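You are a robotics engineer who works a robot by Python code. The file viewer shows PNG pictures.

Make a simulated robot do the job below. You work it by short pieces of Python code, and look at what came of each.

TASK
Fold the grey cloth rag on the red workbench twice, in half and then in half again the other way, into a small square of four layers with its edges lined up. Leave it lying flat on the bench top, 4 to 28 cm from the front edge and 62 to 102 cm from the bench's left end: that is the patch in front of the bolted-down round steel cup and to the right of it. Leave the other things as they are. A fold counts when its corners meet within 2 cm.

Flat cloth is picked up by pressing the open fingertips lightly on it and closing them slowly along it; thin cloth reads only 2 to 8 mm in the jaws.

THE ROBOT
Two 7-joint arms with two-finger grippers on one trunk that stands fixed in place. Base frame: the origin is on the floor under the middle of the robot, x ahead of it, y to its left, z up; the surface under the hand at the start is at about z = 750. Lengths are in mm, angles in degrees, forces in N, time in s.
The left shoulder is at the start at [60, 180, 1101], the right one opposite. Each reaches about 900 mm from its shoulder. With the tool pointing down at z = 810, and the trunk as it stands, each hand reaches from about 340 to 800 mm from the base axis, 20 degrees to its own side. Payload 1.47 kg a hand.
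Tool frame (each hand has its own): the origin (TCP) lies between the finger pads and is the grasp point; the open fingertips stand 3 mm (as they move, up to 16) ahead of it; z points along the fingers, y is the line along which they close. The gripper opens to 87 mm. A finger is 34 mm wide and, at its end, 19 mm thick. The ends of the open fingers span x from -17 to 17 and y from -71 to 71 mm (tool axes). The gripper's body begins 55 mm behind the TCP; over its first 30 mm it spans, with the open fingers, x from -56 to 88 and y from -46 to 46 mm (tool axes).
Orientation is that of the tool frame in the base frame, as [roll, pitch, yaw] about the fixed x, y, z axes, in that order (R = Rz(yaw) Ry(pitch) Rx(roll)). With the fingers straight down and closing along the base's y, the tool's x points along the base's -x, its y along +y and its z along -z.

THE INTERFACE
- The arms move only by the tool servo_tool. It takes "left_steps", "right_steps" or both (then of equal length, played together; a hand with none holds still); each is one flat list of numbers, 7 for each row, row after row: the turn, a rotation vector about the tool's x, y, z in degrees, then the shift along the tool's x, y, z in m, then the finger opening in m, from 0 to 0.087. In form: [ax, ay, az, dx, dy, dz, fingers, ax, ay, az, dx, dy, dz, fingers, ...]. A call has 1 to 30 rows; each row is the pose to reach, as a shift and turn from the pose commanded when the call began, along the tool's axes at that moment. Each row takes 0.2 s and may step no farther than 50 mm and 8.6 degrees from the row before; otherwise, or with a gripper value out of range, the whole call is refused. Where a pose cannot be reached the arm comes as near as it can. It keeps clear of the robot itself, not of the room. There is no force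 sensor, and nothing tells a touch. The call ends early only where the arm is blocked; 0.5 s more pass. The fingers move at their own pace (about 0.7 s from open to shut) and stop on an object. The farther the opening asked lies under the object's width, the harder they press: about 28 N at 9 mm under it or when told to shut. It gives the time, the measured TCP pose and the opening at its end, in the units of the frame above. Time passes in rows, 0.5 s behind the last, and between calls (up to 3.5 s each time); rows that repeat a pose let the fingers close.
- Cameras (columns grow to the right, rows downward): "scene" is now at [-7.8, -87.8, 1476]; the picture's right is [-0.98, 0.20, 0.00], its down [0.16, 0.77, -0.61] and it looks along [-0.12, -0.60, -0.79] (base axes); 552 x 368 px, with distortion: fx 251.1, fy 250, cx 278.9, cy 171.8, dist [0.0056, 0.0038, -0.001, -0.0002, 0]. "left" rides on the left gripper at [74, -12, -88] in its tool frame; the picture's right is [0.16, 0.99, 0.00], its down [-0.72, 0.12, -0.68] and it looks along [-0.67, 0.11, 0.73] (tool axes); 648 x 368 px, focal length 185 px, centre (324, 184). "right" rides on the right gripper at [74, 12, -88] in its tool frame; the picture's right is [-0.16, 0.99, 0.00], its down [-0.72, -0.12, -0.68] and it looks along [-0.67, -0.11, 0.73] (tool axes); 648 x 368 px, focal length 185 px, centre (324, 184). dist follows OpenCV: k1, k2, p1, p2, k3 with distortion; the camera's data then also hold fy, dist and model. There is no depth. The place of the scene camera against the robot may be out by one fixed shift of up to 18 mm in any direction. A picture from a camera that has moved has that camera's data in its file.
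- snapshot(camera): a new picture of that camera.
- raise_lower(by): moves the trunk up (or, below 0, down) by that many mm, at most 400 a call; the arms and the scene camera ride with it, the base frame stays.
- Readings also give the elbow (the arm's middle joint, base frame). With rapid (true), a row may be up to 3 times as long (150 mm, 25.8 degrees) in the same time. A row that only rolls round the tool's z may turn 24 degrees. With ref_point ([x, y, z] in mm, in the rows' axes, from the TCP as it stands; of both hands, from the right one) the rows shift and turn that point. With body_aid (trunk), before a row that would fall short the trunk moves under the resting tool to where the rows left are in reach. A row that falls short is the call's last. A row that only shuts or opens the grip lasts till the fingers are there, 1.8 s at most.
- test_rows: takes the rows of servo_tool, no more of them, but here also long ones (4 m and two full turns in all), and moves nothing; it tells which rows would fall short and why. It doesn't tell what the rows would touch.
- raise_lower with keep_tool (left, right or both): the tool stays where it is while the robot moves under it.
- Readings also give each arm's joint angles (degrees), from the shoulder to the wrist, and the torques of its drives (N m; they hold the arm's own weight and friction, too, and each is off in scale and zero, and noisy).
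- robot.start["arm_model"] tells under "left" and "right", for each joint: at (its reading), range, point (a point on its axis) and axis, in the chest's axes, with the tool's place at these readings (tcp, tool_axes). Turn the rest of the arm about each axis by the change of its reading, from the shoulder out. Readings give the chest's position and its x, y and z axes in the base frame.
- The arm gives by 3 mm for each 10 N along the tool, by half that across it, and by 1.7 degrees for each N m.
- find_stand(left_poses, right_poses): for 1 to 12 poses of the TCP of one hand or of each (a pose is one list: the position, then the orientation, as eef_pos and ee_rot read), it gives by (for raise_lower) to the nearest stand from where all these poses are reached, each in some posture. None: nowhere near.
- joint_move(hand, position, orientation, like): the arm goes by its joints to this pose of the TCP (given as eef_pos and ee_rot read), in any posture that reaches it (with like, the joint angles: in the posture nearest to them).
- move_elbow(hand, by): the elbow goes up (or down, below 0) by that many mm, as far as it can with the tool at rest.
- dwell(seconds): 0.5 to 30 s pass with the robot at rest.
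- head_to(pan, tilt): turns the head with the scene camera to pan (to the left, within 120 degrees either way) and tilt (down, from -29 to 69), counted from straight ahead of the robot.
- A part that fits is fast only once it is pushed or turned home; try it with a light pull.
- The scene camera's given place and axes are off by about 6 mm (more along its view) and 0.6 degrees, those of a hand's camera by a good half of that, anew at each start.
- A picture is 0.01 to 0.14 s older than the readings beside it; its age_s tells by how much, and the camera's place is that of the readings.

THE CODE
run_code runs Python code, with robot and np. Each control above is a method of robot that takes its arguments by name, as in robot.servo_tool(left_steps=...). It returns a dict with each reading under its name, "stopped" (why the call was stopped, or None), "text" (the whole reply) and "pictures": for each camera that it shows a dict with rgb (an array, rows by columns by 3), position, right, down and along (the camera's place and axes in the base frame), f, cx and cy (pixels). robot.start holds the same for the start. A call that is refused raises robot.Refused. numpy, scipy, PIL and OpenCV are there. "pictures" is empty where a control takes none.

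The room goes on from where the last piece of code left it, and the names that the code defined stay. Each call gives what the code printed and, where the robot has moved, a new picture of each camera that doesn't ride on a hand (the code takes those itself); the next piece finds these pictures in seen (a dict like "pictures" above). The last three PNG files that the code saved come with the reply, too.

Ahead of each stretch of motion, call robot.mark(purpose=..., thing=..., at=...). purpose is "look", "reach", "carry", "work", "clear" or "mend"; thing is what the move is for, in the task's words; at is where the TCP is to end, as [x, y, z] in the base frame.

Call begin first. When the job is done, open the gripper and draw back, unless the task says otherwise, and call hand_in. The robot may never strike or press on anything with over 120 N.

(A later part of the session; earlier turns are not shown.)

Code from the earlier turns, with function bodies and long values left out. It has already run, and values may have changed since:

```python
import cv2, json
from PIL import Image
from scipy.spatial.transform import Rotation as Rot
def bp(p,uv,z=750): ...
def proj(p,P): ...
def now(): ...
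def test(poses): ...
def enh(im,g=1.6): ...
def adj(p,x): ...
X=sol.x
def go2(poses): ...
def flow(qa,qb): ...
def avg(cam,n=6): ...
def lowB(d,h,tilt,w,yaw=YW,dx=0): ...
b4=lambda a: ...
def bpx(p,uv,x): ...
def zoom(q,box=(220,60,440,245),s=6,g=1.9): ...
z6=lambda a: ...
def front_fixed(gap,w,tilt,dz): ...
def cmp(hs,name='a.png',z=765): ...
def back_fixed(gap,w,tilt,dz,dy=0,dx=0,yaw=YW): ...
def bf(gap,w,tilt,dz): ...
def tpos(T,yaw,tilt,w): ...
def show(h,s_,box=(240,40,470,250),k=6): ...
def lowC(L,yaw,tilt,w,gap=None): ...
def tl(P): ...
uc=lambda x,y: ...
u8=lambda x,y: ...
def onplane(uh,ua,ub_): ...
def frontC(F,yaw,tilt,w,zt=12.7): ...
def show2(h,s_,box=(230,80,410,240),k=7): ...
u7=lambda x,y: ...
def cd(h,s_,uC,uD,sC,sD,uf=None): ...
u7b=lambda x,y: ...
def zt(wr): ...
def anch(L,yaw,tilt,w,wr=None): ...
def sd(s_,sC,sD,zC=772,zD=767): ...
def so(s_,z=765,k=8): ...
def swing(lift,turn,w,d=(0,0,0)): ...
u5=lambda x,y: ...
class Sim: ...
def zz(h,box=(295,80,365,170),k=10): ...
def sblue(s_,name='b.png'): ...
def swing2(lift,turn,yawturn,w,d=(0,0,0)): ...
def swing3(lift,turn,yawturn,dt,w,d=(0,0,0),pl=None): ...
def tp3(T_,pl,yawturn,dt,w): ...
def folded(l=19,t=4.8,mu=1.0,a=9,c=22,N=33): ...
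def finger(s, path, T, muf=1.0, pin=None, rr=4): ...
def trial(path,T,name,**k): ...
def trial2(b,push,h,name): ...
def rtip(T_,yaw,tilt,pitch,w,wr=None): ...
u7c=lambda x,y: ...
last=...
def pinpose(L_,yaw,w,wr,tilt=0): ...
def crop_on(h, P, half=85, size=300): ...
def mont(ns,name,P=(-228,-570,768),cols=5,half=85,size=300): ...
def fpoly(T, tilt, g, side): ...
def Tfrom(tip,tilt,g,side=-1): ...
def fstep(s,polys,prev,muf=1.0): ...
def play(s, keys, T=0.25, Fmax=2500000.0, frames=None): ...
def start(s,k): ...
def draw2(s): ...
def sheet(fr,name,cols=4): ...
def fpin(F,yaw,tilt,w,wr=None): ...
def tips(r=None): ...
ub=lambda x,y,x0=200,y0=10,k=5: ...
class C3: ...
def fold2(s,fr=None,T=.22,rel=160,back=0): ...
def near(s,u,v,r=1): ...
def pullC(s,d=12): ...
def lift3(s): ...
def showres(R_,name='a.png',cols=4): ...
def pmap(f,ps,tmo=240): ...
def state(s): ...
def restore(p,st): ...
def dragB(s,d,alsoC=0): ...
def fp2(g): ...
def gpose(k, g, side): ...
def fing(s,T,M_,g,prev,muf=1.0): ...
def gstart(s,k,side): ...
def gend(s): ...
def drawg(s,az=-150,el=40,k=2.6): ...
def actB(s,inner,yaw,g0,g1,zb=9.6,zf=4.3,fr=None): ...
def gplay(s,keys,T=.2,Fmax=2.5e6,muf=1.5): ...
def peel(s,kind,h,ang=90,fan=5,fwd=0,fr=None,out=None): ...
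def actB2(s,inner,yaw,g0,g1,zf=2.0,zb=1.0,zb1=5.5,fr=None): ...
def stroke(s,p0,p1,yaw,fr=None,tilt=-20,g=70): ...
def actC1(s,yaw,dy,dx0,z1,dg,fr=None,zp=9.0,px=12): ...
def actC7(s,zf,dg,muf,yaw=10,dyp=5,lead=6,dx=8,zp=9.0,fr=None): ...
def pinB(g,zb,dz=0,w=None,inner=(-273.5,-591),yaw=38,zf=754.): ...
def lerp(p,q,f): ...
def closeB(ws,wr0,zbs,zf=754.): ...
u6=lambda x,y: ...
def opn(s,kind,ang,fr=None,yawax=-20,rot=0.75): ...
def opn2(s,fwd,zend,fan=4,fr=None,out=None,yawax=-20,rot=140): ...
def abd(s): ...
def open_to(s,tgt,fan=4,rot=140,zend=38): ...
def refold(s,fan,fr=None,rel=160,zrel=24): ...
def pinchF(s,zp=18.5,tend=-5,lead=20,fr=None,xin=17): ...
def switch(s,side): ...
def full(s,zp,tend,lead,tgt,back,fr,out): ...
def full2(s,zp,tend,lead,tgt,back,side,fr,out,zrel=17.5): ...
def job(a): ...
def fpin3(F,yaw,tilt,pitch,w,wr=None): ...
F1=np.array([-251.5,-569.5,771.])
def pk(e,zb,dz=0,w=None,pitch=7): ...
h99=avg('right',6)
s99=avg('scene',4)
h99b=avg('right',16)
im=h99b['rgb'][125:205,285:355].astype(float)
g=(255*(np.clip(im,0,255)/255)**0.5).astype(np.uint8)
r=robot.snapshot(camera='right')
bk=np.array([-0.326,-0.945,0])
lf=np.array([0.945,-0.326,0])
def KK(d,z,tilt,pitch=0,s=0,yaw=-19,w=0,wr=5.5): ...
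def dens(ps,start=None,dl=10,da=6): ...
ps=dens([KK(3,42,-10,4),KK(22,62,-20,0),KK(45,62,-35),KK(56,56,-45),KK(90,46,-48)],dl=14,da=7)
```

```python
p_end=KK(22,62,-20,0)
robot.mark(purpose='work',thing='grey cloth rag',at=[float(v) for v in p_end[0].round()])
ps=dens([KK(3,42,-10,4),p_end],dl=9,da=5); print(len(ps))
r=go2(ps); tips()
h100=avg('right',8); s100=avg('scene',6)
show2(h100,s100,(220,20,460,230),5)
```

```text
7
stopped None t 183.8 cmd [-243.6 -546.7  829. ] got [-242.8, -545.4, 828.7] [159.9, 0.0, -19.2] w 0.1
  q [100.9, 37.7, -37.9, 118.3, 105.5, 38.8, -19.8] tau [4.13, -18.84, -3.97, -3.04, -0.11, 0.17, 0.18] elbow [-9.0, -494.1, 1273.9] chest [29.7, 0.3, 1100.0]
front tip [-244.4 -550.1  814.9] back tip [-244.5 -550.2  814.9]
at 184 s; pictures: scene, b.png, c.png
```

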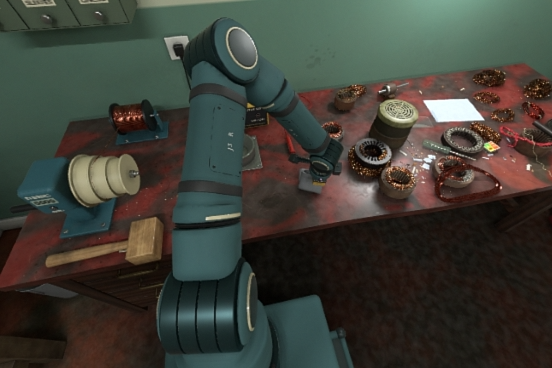

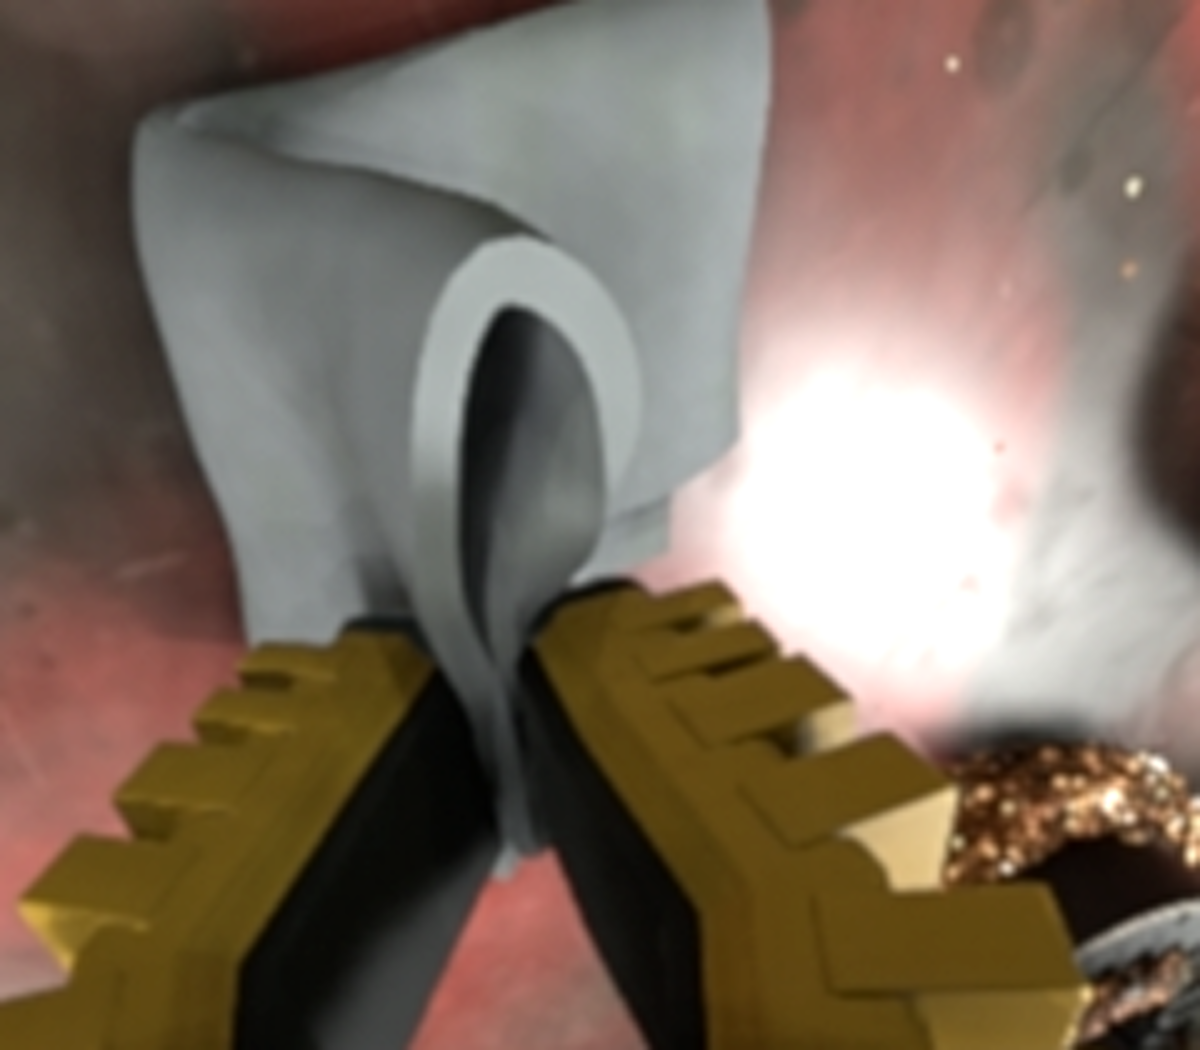

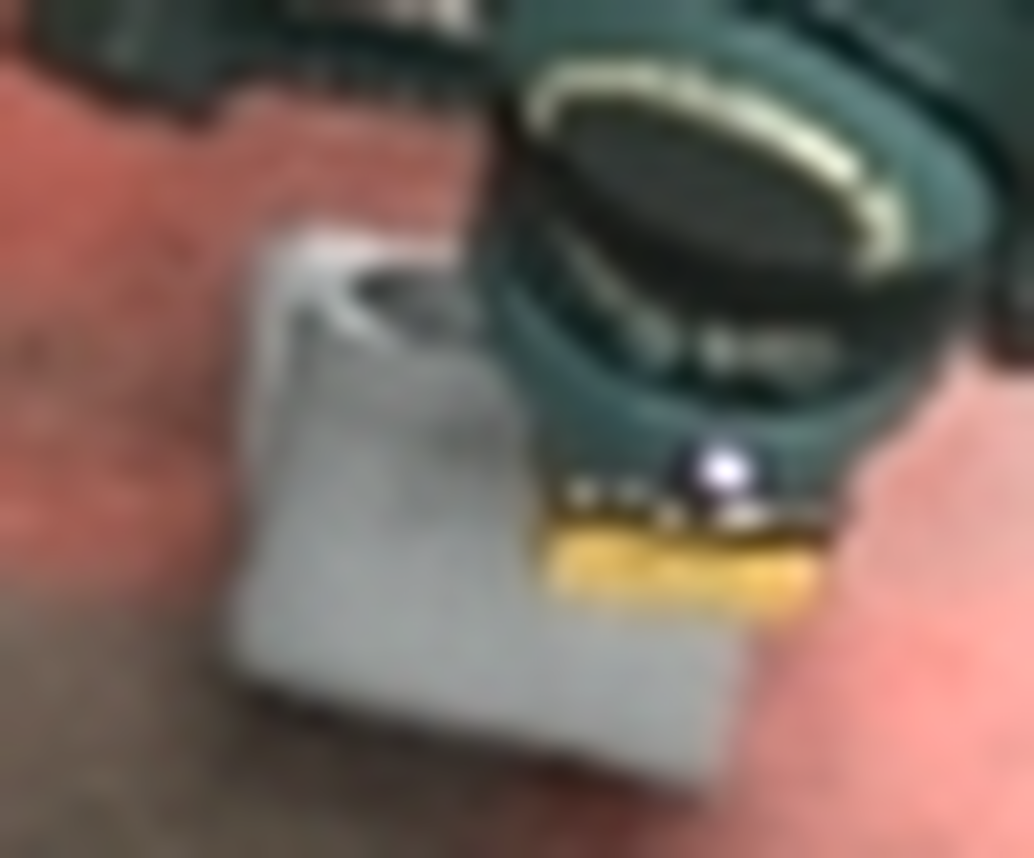

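```python
H=adj(h100,X)
def meas(h,pts,x0,y0,k):
    H=adj(h,X); o={}
    for n,(x,y,z) in pts.items():
        o[n]=bp(H,[ub(x,y,x0,y0,k)],z)[0]; print(n,o[n].round(1))
    return o
o=meas(h100,{'A':(741,443,759),'B':(668,550,754),'B2':(668,550,756.5)},220,20,5)
print(np.linalg.norm((o['A']-o['B'])[:2]),(o['A']-o['B'])@bk,(o['A']-o['B'])@lf)
im=h100['rgb'][85:150,325:390]
Image.fromarray(cv2.resize(enh(im,1.5),None,fx=16,fy=16,interpolation=cv2.INTER_CUBIC)).save('b.png')
```

```text
A [-270.7 -612.2  759. ]
B [-284.8 -592.6  754. ]
B2 [-283.1 -591.9  756.5]
24.208664594602755 13.939917593682411 19.782024248942275
at 184 s; pictures: b.png
```

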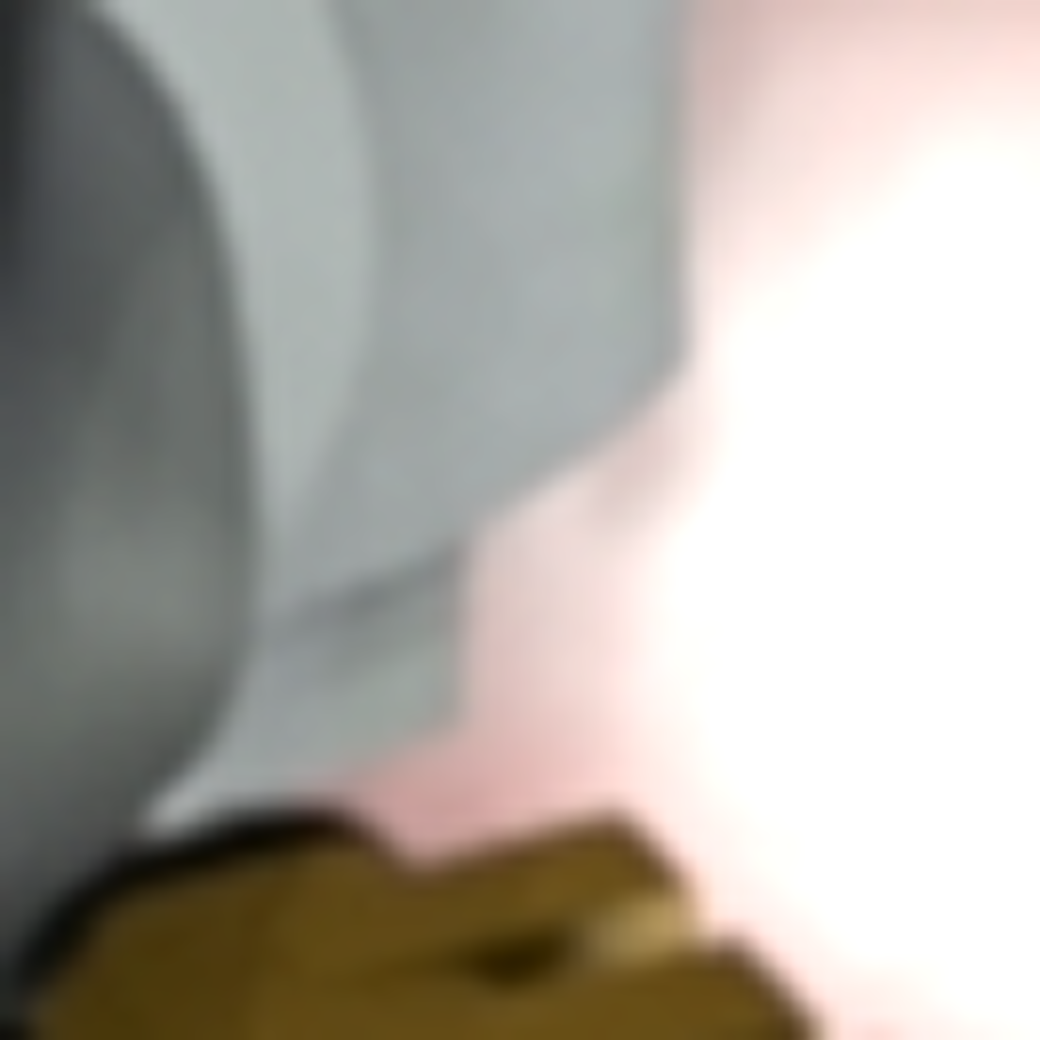

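```python
def camat(p,href=h100):
    H=adj(href,X); P0=np.array(last['right_eef_pos']); R0=Rot.from_euler('xyz',last['right_ee_rot'],degrees=True)
    Q=p[1]*R0.inv(); q=dict(H); q['position']=p[0]+Q.apply(np.array(H['position'])-P0)
    for k in ('right','down','along'): q[k]=Q.apply(np.array(H[k]))
    return q
im=cv2.resize(enh(h100['rgb'][20:230,220:460],1.3),None,fx=5,fy=5,interpolation=cv2.INTER_CUBIC)
for (d,z,t),col in zip([(22,62,-20),(45,62,-35),(56,56,-45),(70,52,-48),(90,46,-48),(70,52,-35)],[(255,0,0),(0,255,0),(0,0,255),(255,0,255),(0,255,255),(255,128,0)]):
    q=camat(KK(d,z,t)); uv=proj(q,np.array([[-270.7,-612.2,759],[-283.1,-591.9,756.5]])); print(d,z,t,uv.round(1))
    for u,n in zip(uv,'AB'):
        c=(int((u[0]-220+.5)*5),int((u[1]-20+.5)*5)); cv2.drawMarker(im,c,col,0,14,2); cv2.putText(im,n+str(d),(c[0]+6,c[1]-4),0,0.6,col,2)
Image.fromarray(im).save('b.png')
```

```text
22 62 -20 [[366.4 108.5]
 [351.8 129.9]]
45 62 -35 [[360.6 100.5]
 [349.1 121.9]]
56 56 -45 [[354.1  98.1]
 [344.6 119.6]]
70 52 -48 [[359.   94.2]
 [350.2 115.3]]
90 46 -48 [[373.2  88.6]
 [364.2 109.3]]
70 52 -35 [[384.8  94.4]
 [372.3 115.9]]
at 184 s; pictures: b.png
```

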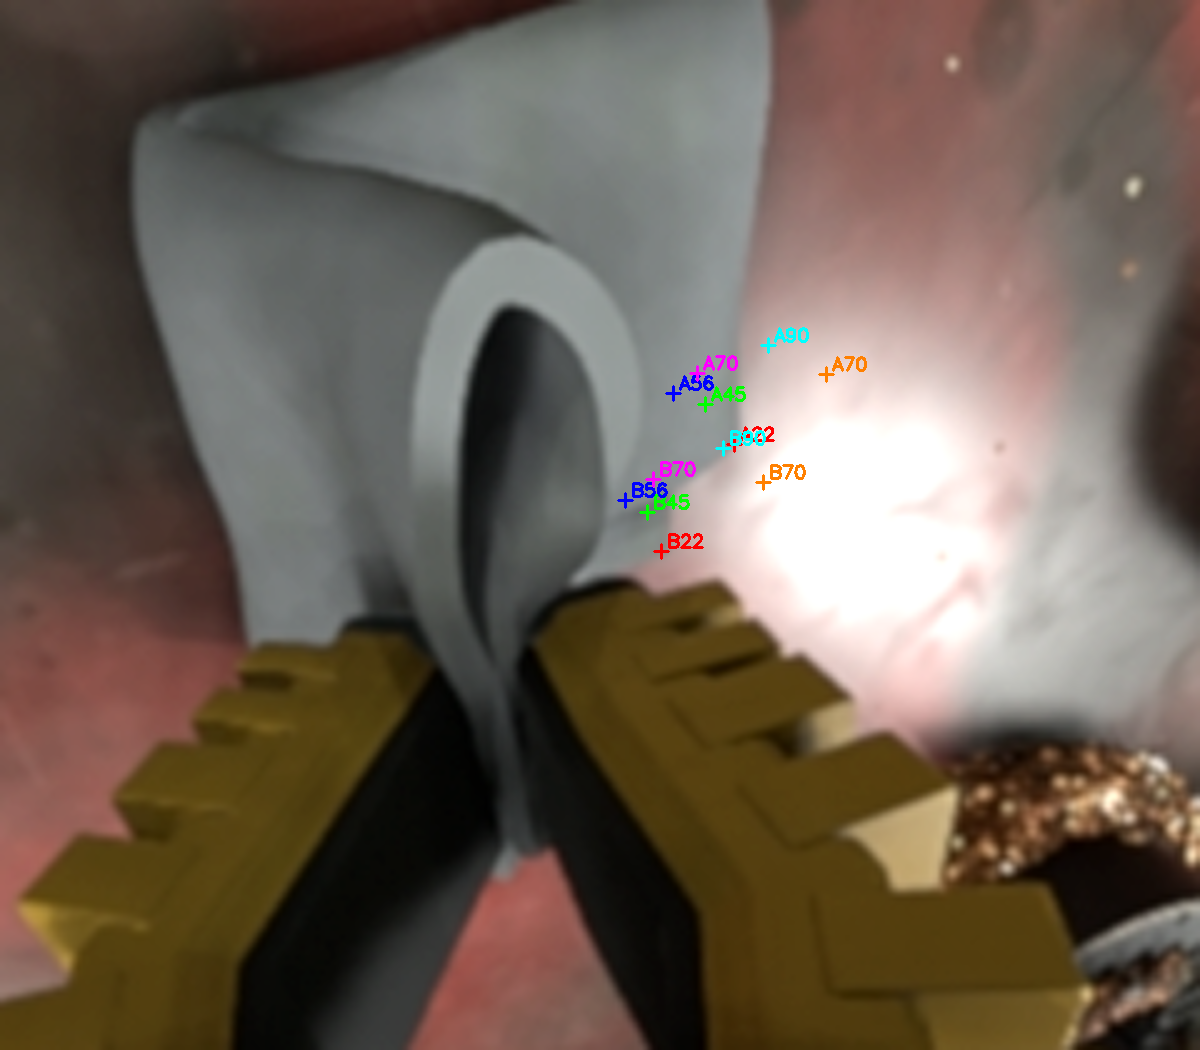

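```python
p_end=KK(55,57,-38,0)
robot.mark(purpose='work',thing='grey cloth rag',at=[float(v) for v in p_end[0].round()])
ps=dens([KK(43,61,-31),p_end],dl=8,da=5); print(len(ps))
r=go2(ps); tips()
h101=avg('right',8); s101=avg('scene',6)
show2(h101,s101,(220,20,460,230),5)
```

```text
5
stopped None t 185.5 cmd [-231.4 -511.1  822.6] got [-231.4, -511.4, 823.0] [142.0, 0.1, -19.2] w 0.1
  q [103.0, 42.3, -37.2, 131.5, 138.1, 61.0, -51.2] tau [3.99, -17.21, -4.08, -0.95, 0.11, 0.78, 0.13] elbow [-20.7, -506.1, 1247.7] chest [29.6, 0.3, 1099.5]
front tip [-234.4 -519.9  811.4] back tip [-234.4 -520.   811.5]
at 186 s; pictures: scene, b.png, c.png
```

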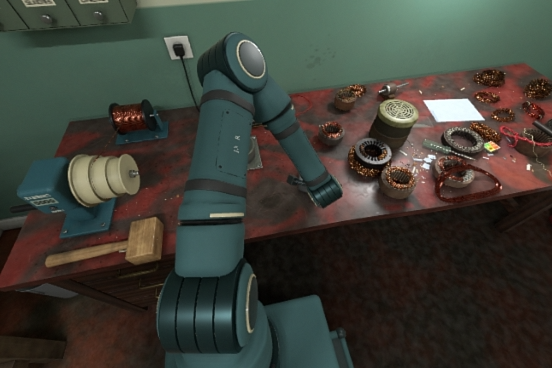

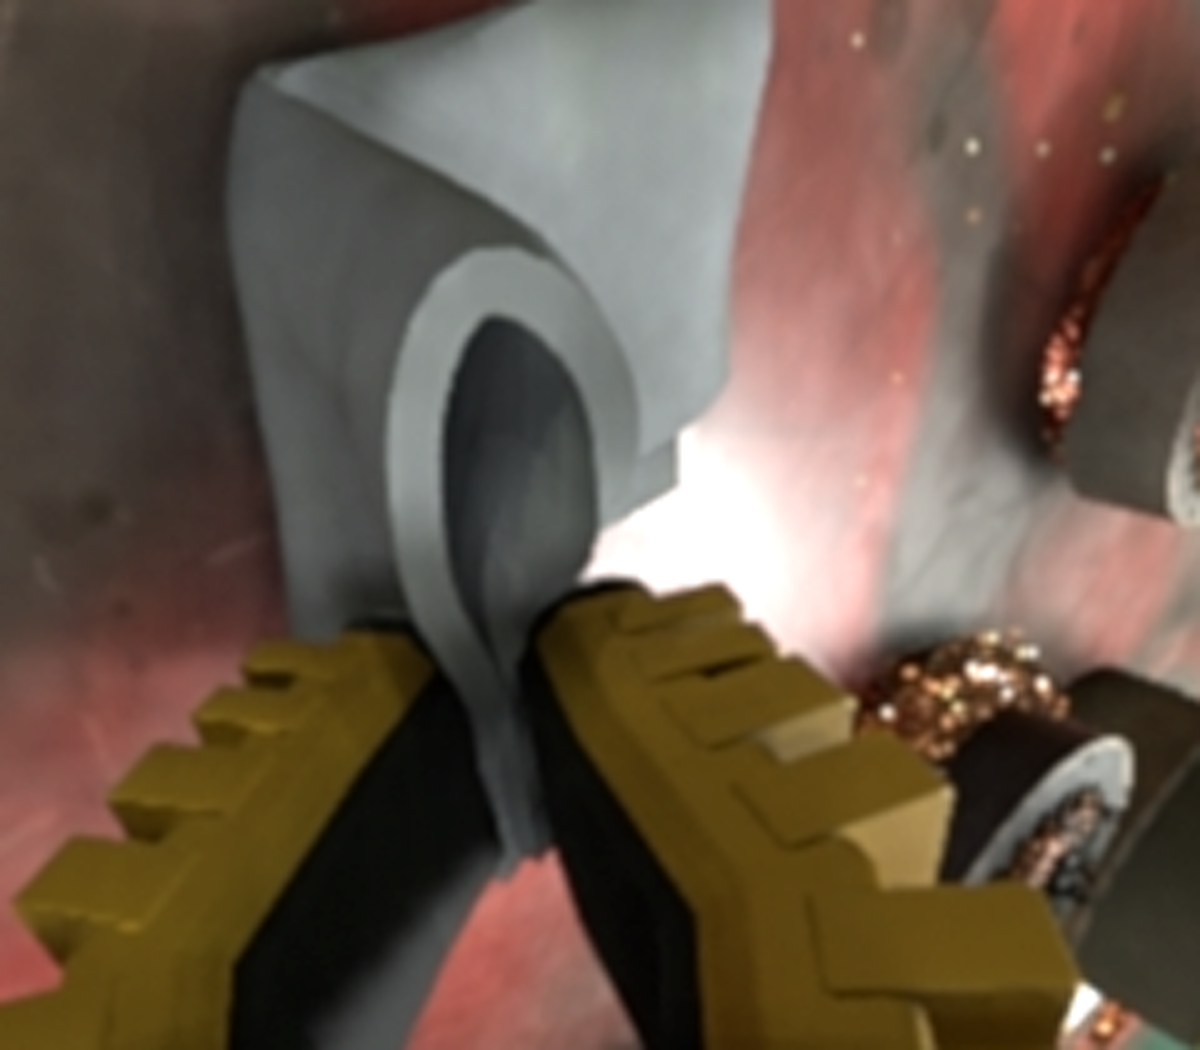

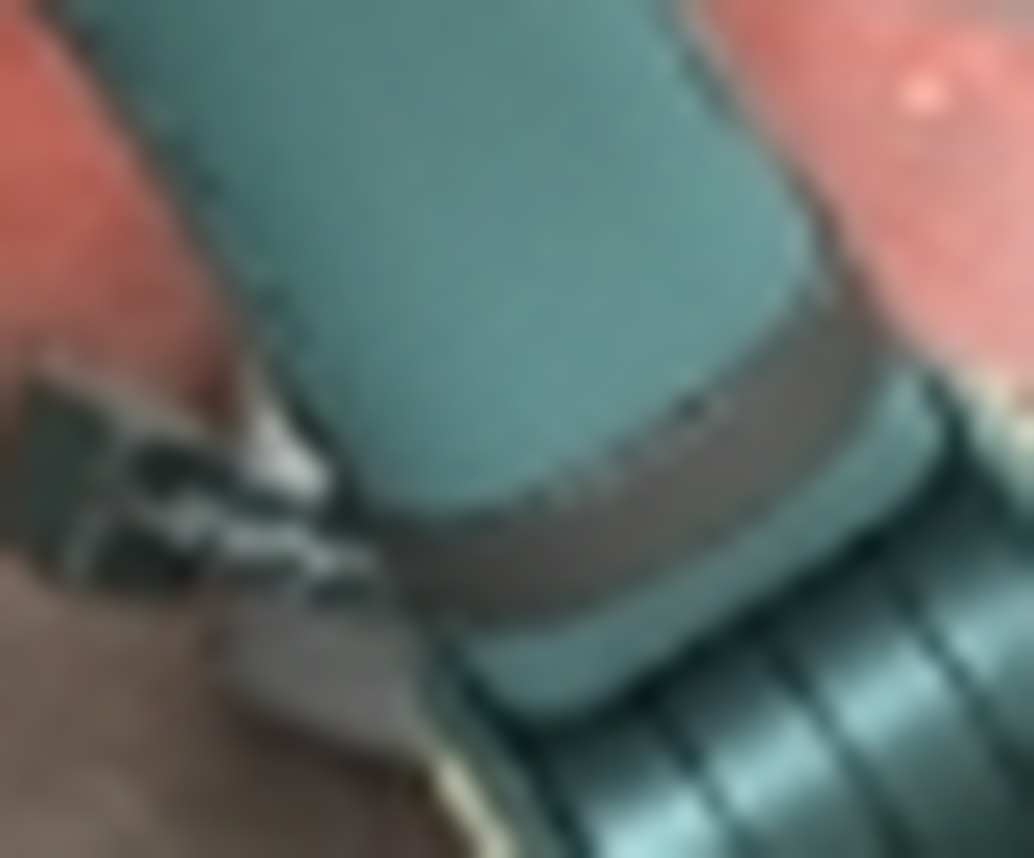

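```python
def zoomAB(h,x0=335,y0=80,k=18,n=56,name='b.png'):
    im=h['rgb'][y0:y0+n,x0:x0+n]
    big=cv2.resize(enh(im,1.25),None,fx=k,fy=k,interpolation=cv2.INTER_CUBIC)
    Image.fromarray(big).save(name)
zoomAB(h101)
o=meas(h101,{'A':(727,388,759.5),'B':(680,485,756.5)},220,20,5)
print(np.linalg.norm((o['A']-o['B'])[:2]),(o['A']-o['B'])@bk,(o['A']-o['B'])@lf)
print(robot.start['arm_model']['right'])
```

```text
A [-270.7 -612.2  759.5]
B [-283.2 -595.4  756.5]
20.87623152397625 11.80017492676193 17.212445445888033
{'at': [37.28, 10.21, -8.1, 113.8, -18.57, 43.16, -32.91], 'range': [[-129.0, 129.0], [-84.0, 118.0], [-147.0, 147.0], [2.0, 147.0], [-164.0, 164.0], [-115.0, 115.0], [-172.0, 172.0]], 'point': [[30.0, -122.9, -155.6], [30.0, -179.7, 0.0], [45.4, -227.6, 96.9], [107.2, -361.7, 307.9], [184.3, -425.8, 253.8], [315.5, -510.7, 87.2], [315.5, -510.7, 17.2]], 'axis': [[0.0, 0.3429, -0.9394], [0.6057, 0.7475, 0.2729], [0.141, -0.4383, 0.8877], [0.71, 0.6697, 0.2179], [0.5744, -0.3717, -0.7293], [0.5433, 0.8396, 0.0], [0.0001, 0.0, -1.0]], 'slides': [False, False, False, False, False, False, False], 'tcp': [315.6, -510.8, -105.2], 'tool_axes': [[-1.0, -0.0001, -0.0001], [-0.0001, 1.0, 0.0], [0.0001, 0.0, -1.0]]}
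at 186 s; pictures: b.png
```

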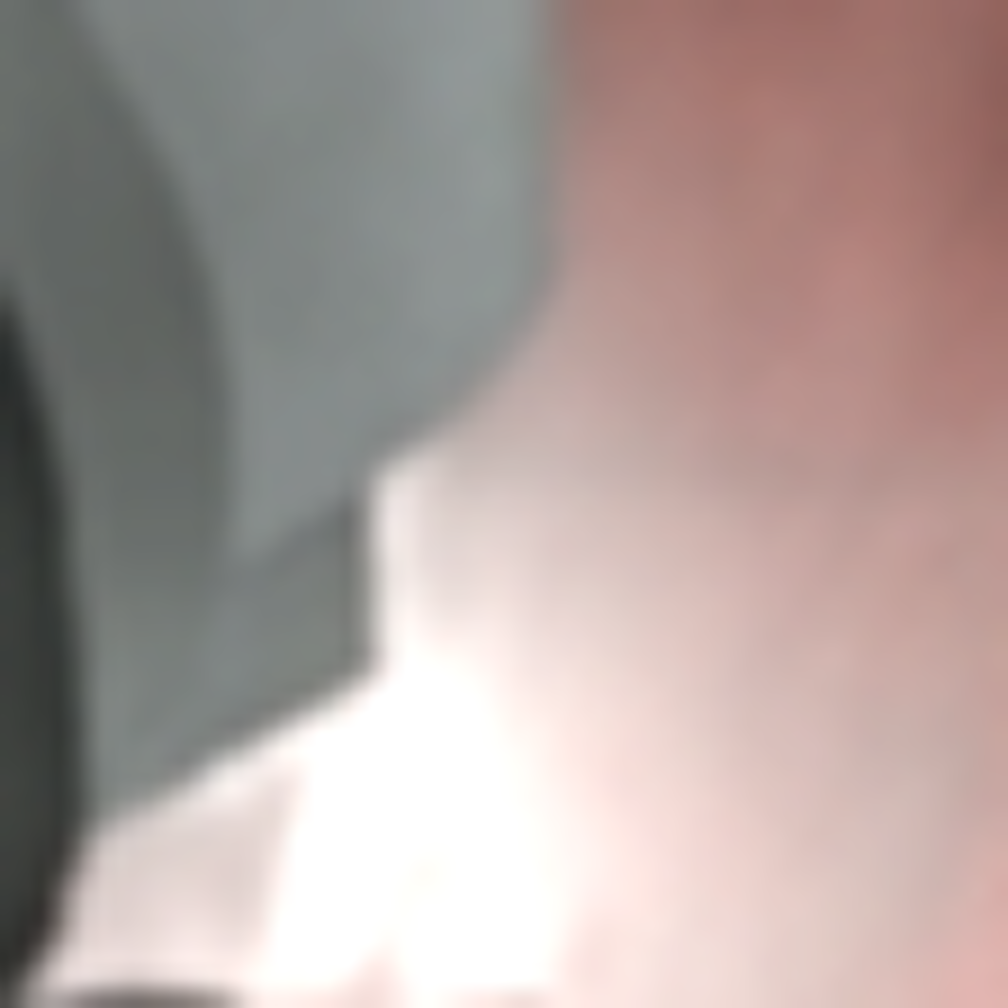

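```python
p_end=KK(60,55,-40,0)
robot.mark(purpose='work',thing='grey cloth rag',at=[float(v) for v in p_end[0].round()])
ps=dens([p_end],dl=3.5,da=5); print(len(ps))
r=go2(ps); tips()
h102=avg('right',10)
zoomAB(h102,name='c.png')
Image.fromarray(cv2.resize(enh(h102['rgb'][0:210,220:460],1.4),None,fx=5,fy=5,interpolation=cv2.INTER_CUBIC)).save('b.png')
```

```text
2
stopped None t 186.3 cmd [-229.6 -505.9  820.3] got [-229.1, -504.9, 820.1] [140.1, -0.1, -19.3] w 0.1
  q [103.6, 43.7, -36.7, 132.6, 140.3, 64.7, -53.1] tau [4.8, -16.77, -3.23, -0.84, 0.13, 0.72, 0.13] elbow [-26.2, -508.5, 1237.2] chest [29.6, 0.2, 1099.5]
front tip [-232.2 -513.8  808.8] back tip [-232.2 -513.8  808.9]
at 186 s; pictures: scene, c.png, b.png
```

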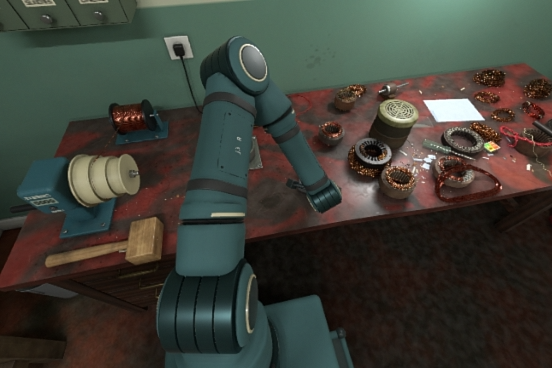

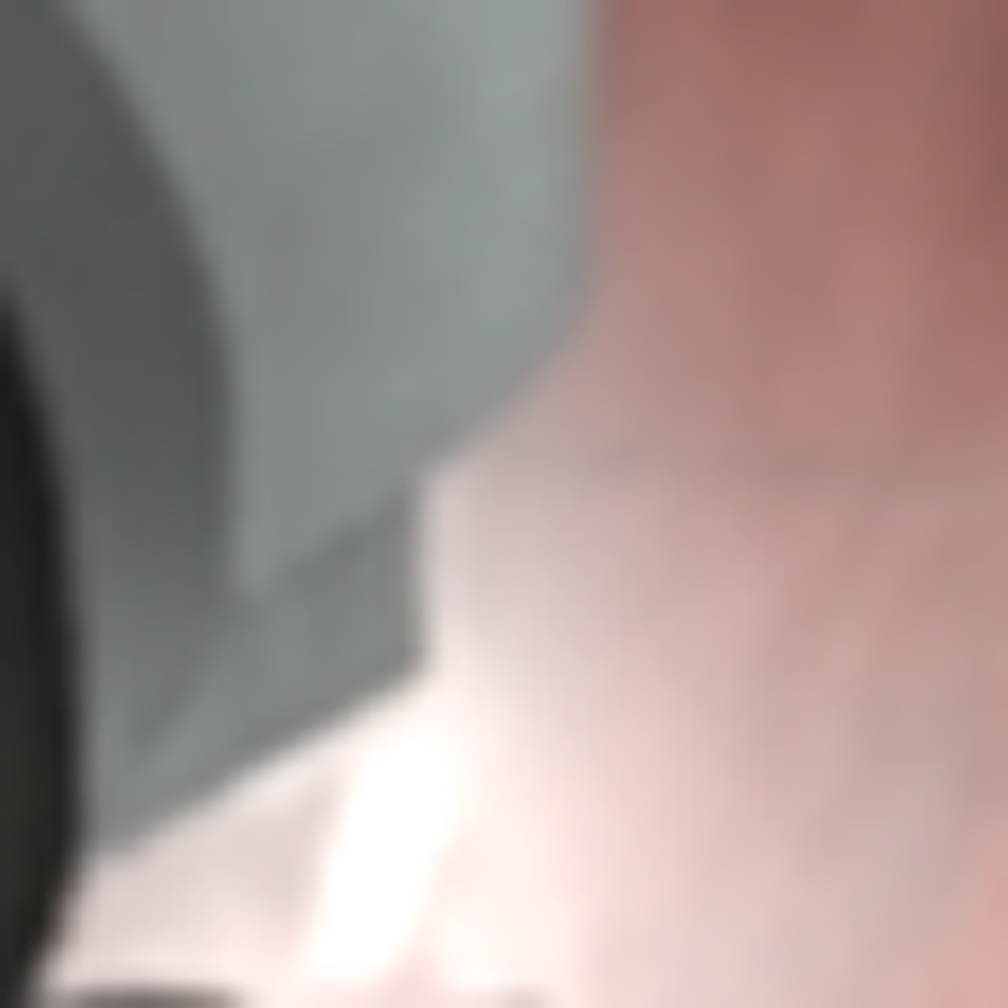

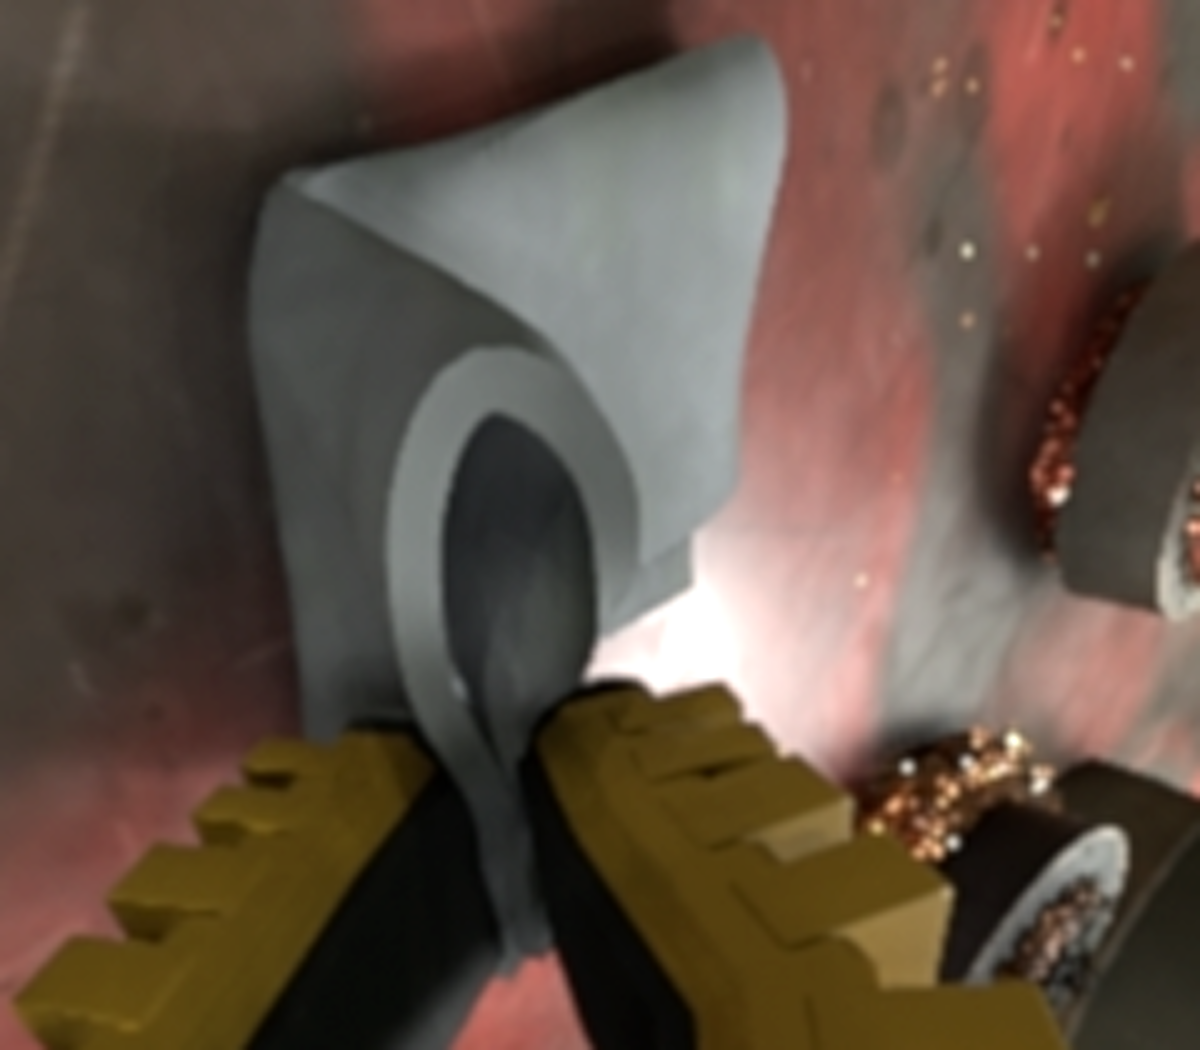

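```python
def mAB(h,a,b,x0=335,y0=80,k=18,zA=759.5,zB=756.5):
    H=adj(h,X); A_=bp(H,[ub(*a,x0,y0,k)],zA)[0]; B_=bp(H,[ub(*b,x0,y0,k)],zB)[0]; d=A_-B_
    print('A',A_.round(1),'B',B_.round(1),'dist %.1f back %.1f left %.1f'%(np.linalg.norm(d[:2]),d@bk,d@lf)); return A_,B_
mAB(h100,(690,362),(463,728),325,85,16)
mAB(h101,(556,305),(378,680))
mAB(h102,(597,315),(428,678))
mAB(h102,(597,315),(428,678),zA=757.5)
mAB(h102,(597,315),(428,678),zA=762)
print(adj(h102,X)['position'])
```

```text
A [-269.3 -612.2  759.5] B [-283.7 -592.   756.5] dist 24.8 back 14.4 left 20.2
A [-270.4 -612.9  759.5] B [-283.8 -595.   756.5] dist 22.4 back 12.6 left 18.5
A [-272.1 -612.9  759.5] B [-285.2 -595.4  756.5] dist 21.9 back 12.3 left 18.1
A [-273.9 -614.8  757.5] B [-285.2 -595.4  756.5] dist 22.5 back 14.7 left 17.0
A [-269.8 -610.5  762. ] B [-285.2 -595.4  756.5] dist 21.6 back 9.3 left 19.5
[-149.62 -483.45  894.24]
at 186 s; pictures: none, as the robot has not moved
```

```python
p_end=KK(64.5,53.6,-42,0)
robot.mark(purpose='work',thing='grey cloth rag',at=[float(v) for v in p_end[0].round()])
ps=dens([p_end],dl=3.5,da=5); print(len(ps))
r=go2(ps); tips()
h103=avg('right',10)
zoomAB(h103,name='c.png')
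Image.fromarray(cv2.resize(enh(h103['rgb'][0:210,220:460],1.4),None,fx=5,fy=5,interpolation=cv2.INTER_CUBIC)).save('b.png')
```

```text
2
stopped None t 187.0 cmd [-227.9 -501.2  818.7] got [-229.0, -500.5, 818.8] [138.2, 0.1, -19.1] w 0.1
  q [104.0, 44.9, -36.4, 133.6, 142.6, 67.9, -55.0] tau [5.03, -17.03, -3.71, -0.4, 0.18, 0.92, 0.16] elbow [-29.7, -510.3, 1230.4] chest [29.5, 0.2, 1099.5]
front tip [-232.2 -509.7  807.8] back tip [-232.2 -509.8  807.9]
at 187 s; pictures: scene, c.png, b.png
```

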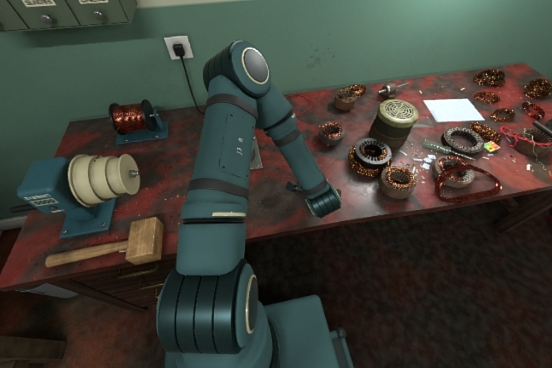

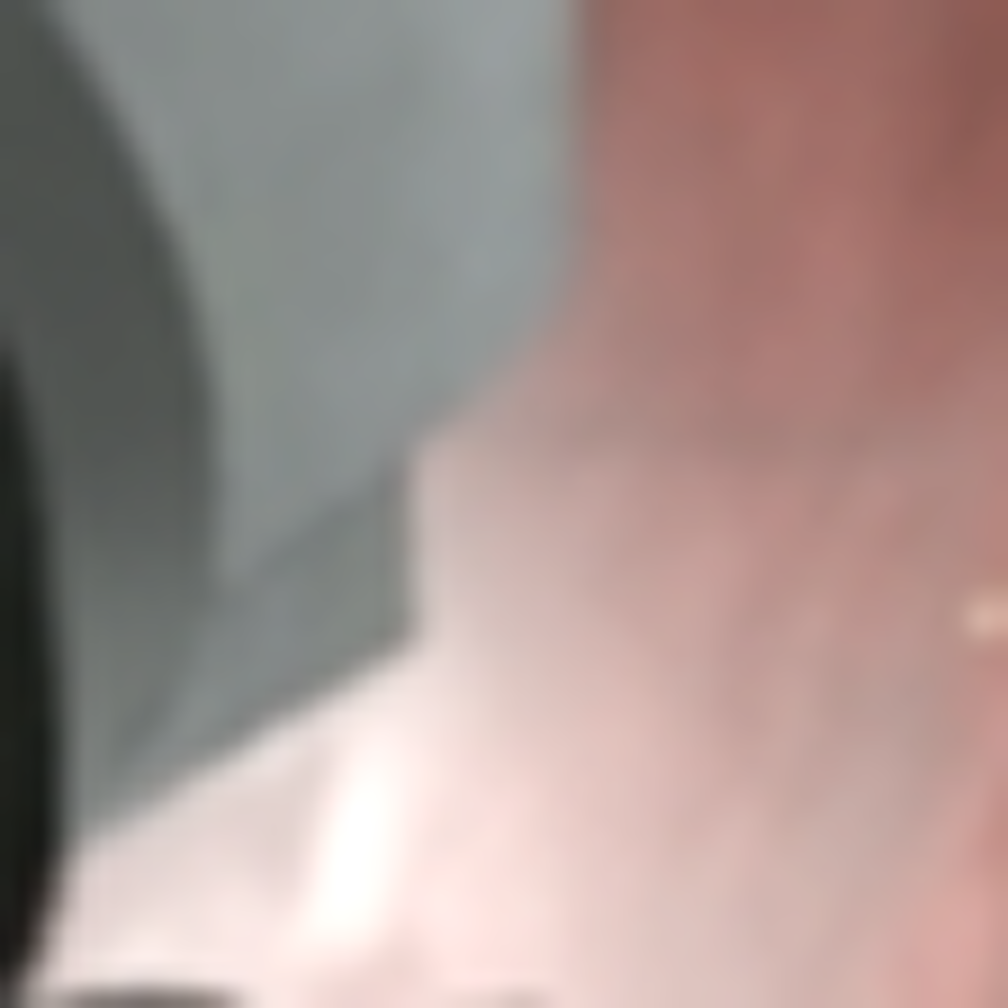

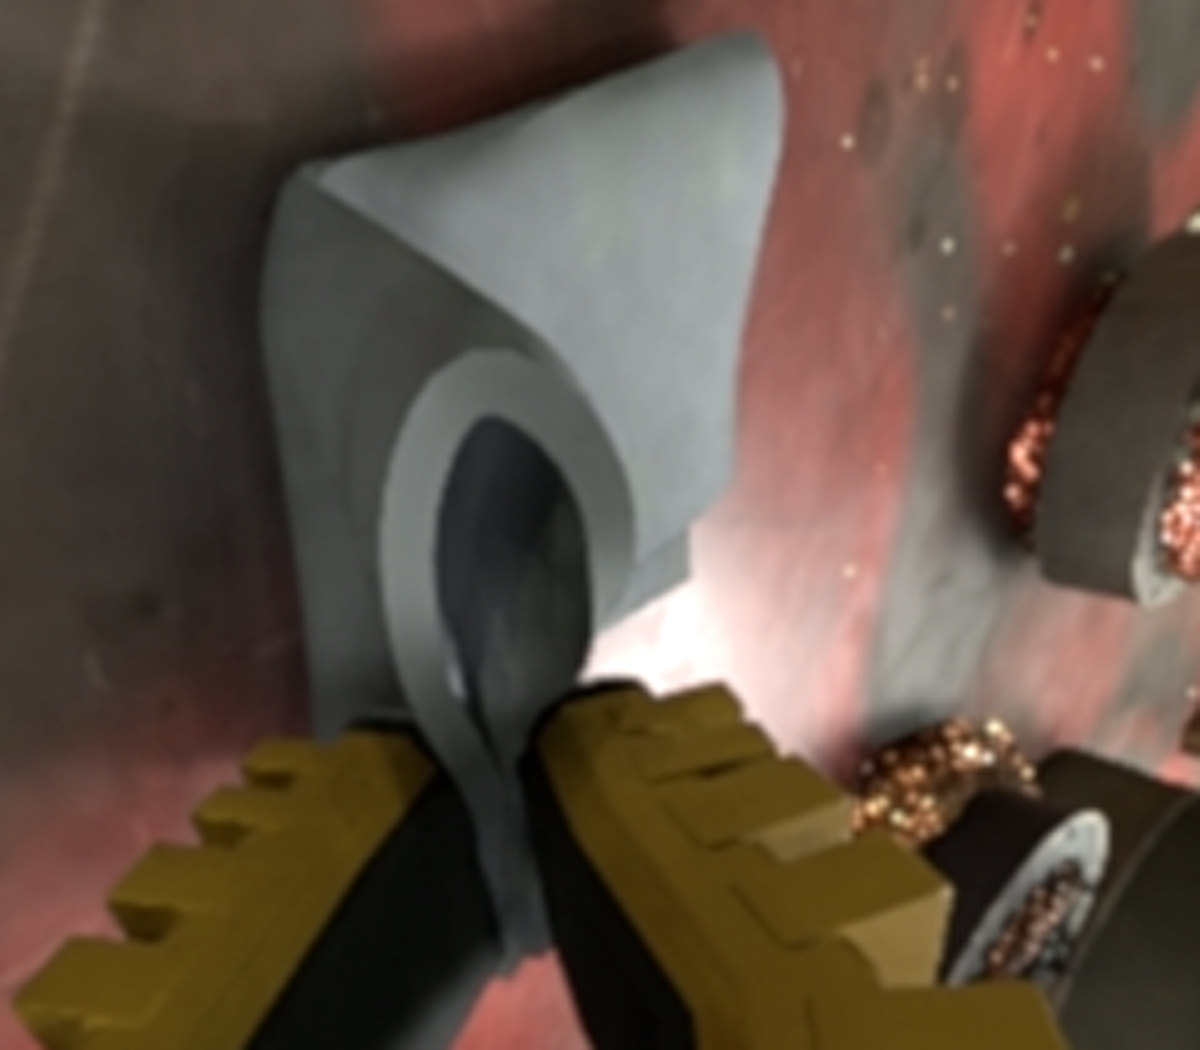

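```python
mAB(h103,(578,297),(420,645))
p_end=KK(69.5,52,-44,0)
robot.mark(purpose='work',thing='grey cloth rag',at=[float(v) for v in p_end[0].round()])
ps=dens([p_end],dl=3.5,da=5); print(len(ps))
r=go2(ps); tips()
h104=avg('right',10)
zoomAB(h104,name='c.png')
Image.fromarray(cv2.resize(enh(h104['rgb'][0:210,220:460],1.4),None,fx=5,fy=5,interpolation=cv2.INTER_CUBIC)).save('b.png')
```

```text
A [-271.  -610.6  759.5] B [-283.6 -594.   756.5] dist 20.8 back 11.6 left 17.3
2
stopped None t 187.8 cmd [-226.2 -496.   816.8] got [-226.6, -496.3, 816.5] [135.8, -0.1, -19.2] w 0.1
  q [104.9, 46.5, -35.6, 134.5, 144.8, 72.2, -56.7] tau [4.6, -17.16, -3.45, -0.33, 0.2, 0.92, 0.17] elbow [-34.7, -512.0, 1222.0] chest [29.5, 0.2, 1099.5]
front tip [-229.9 -505.9  805.9] back tip [-230. -506.  806.]
at 188 s; pictures: scene, c.png, b.png
```

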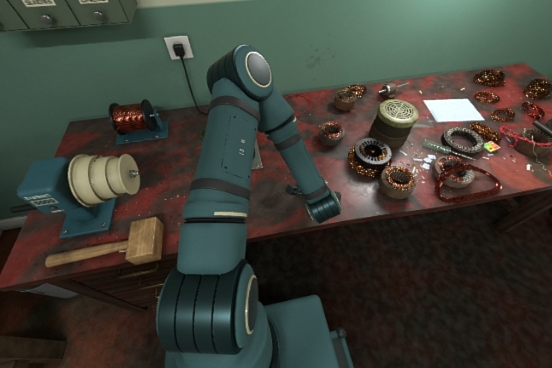

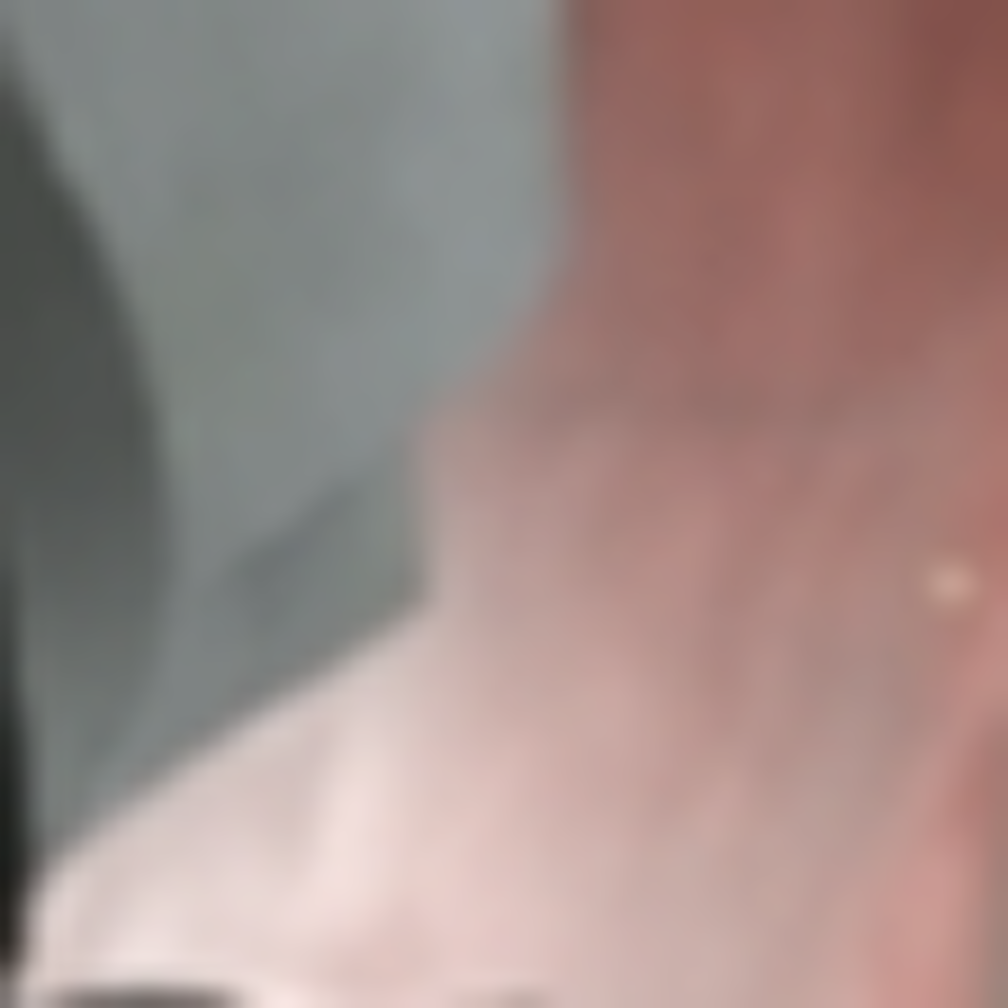

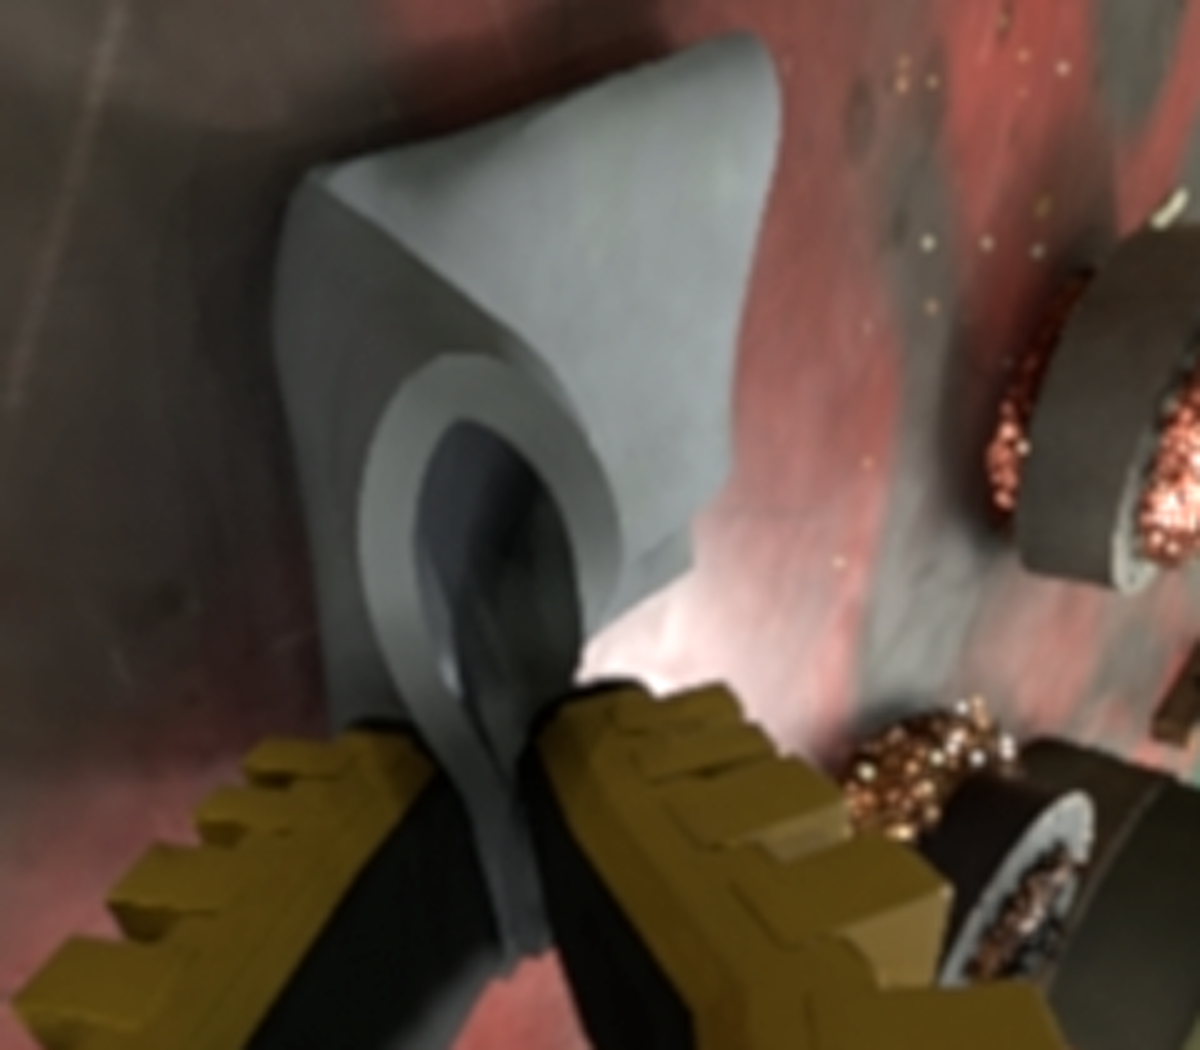

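```python
mAB(h104,(573,265),(436,606))
p_end=KK(74.5,50.5,-45,0)
robot.mark(purpose='work',thing='grey cloth rag',at=[float(v) for v in p_end[0].round()])
ps=dens([p_end],dl=3.5,da=5); print(len(ps))
r=go2(ps); tips()
h105=avg('right',10)
zoomAB(h105,name='c.png')
Image.fromarray(cv2.resize(enh(h105['rgb'][0:210,220:460],1.4),None,fx=5,fy=5,interpolation=cv2.INTER_CUBIC)).save('b.png')
```

```text
A [-271.2 -611.   759.5] B [-284.4 -595.4  756.5] dist 20.4 back 10.4 left 17.5
2
stopped None t 188.6 cmd [-224.5 -491.1  815.1] got [-222.9, -491.2, 814.3] [135.0, 0.0, -19.1] w 0.1
  q [105.0, 47.2, -35.3, 135.4, 145.9, 74.2, -57.9] tau [4.77, -16.75, -3.36, -0.01, 0.21, 0.96, 0.14] elbow [-37.3, -511.5, 1219.3] chest [29.6, 0.2, 1099.5]
front tip [-226.3 -501.   803.9] back tip [-226.3 -501.1  803.9]
at 189 s; pictures: scene, c.png, b.png
```

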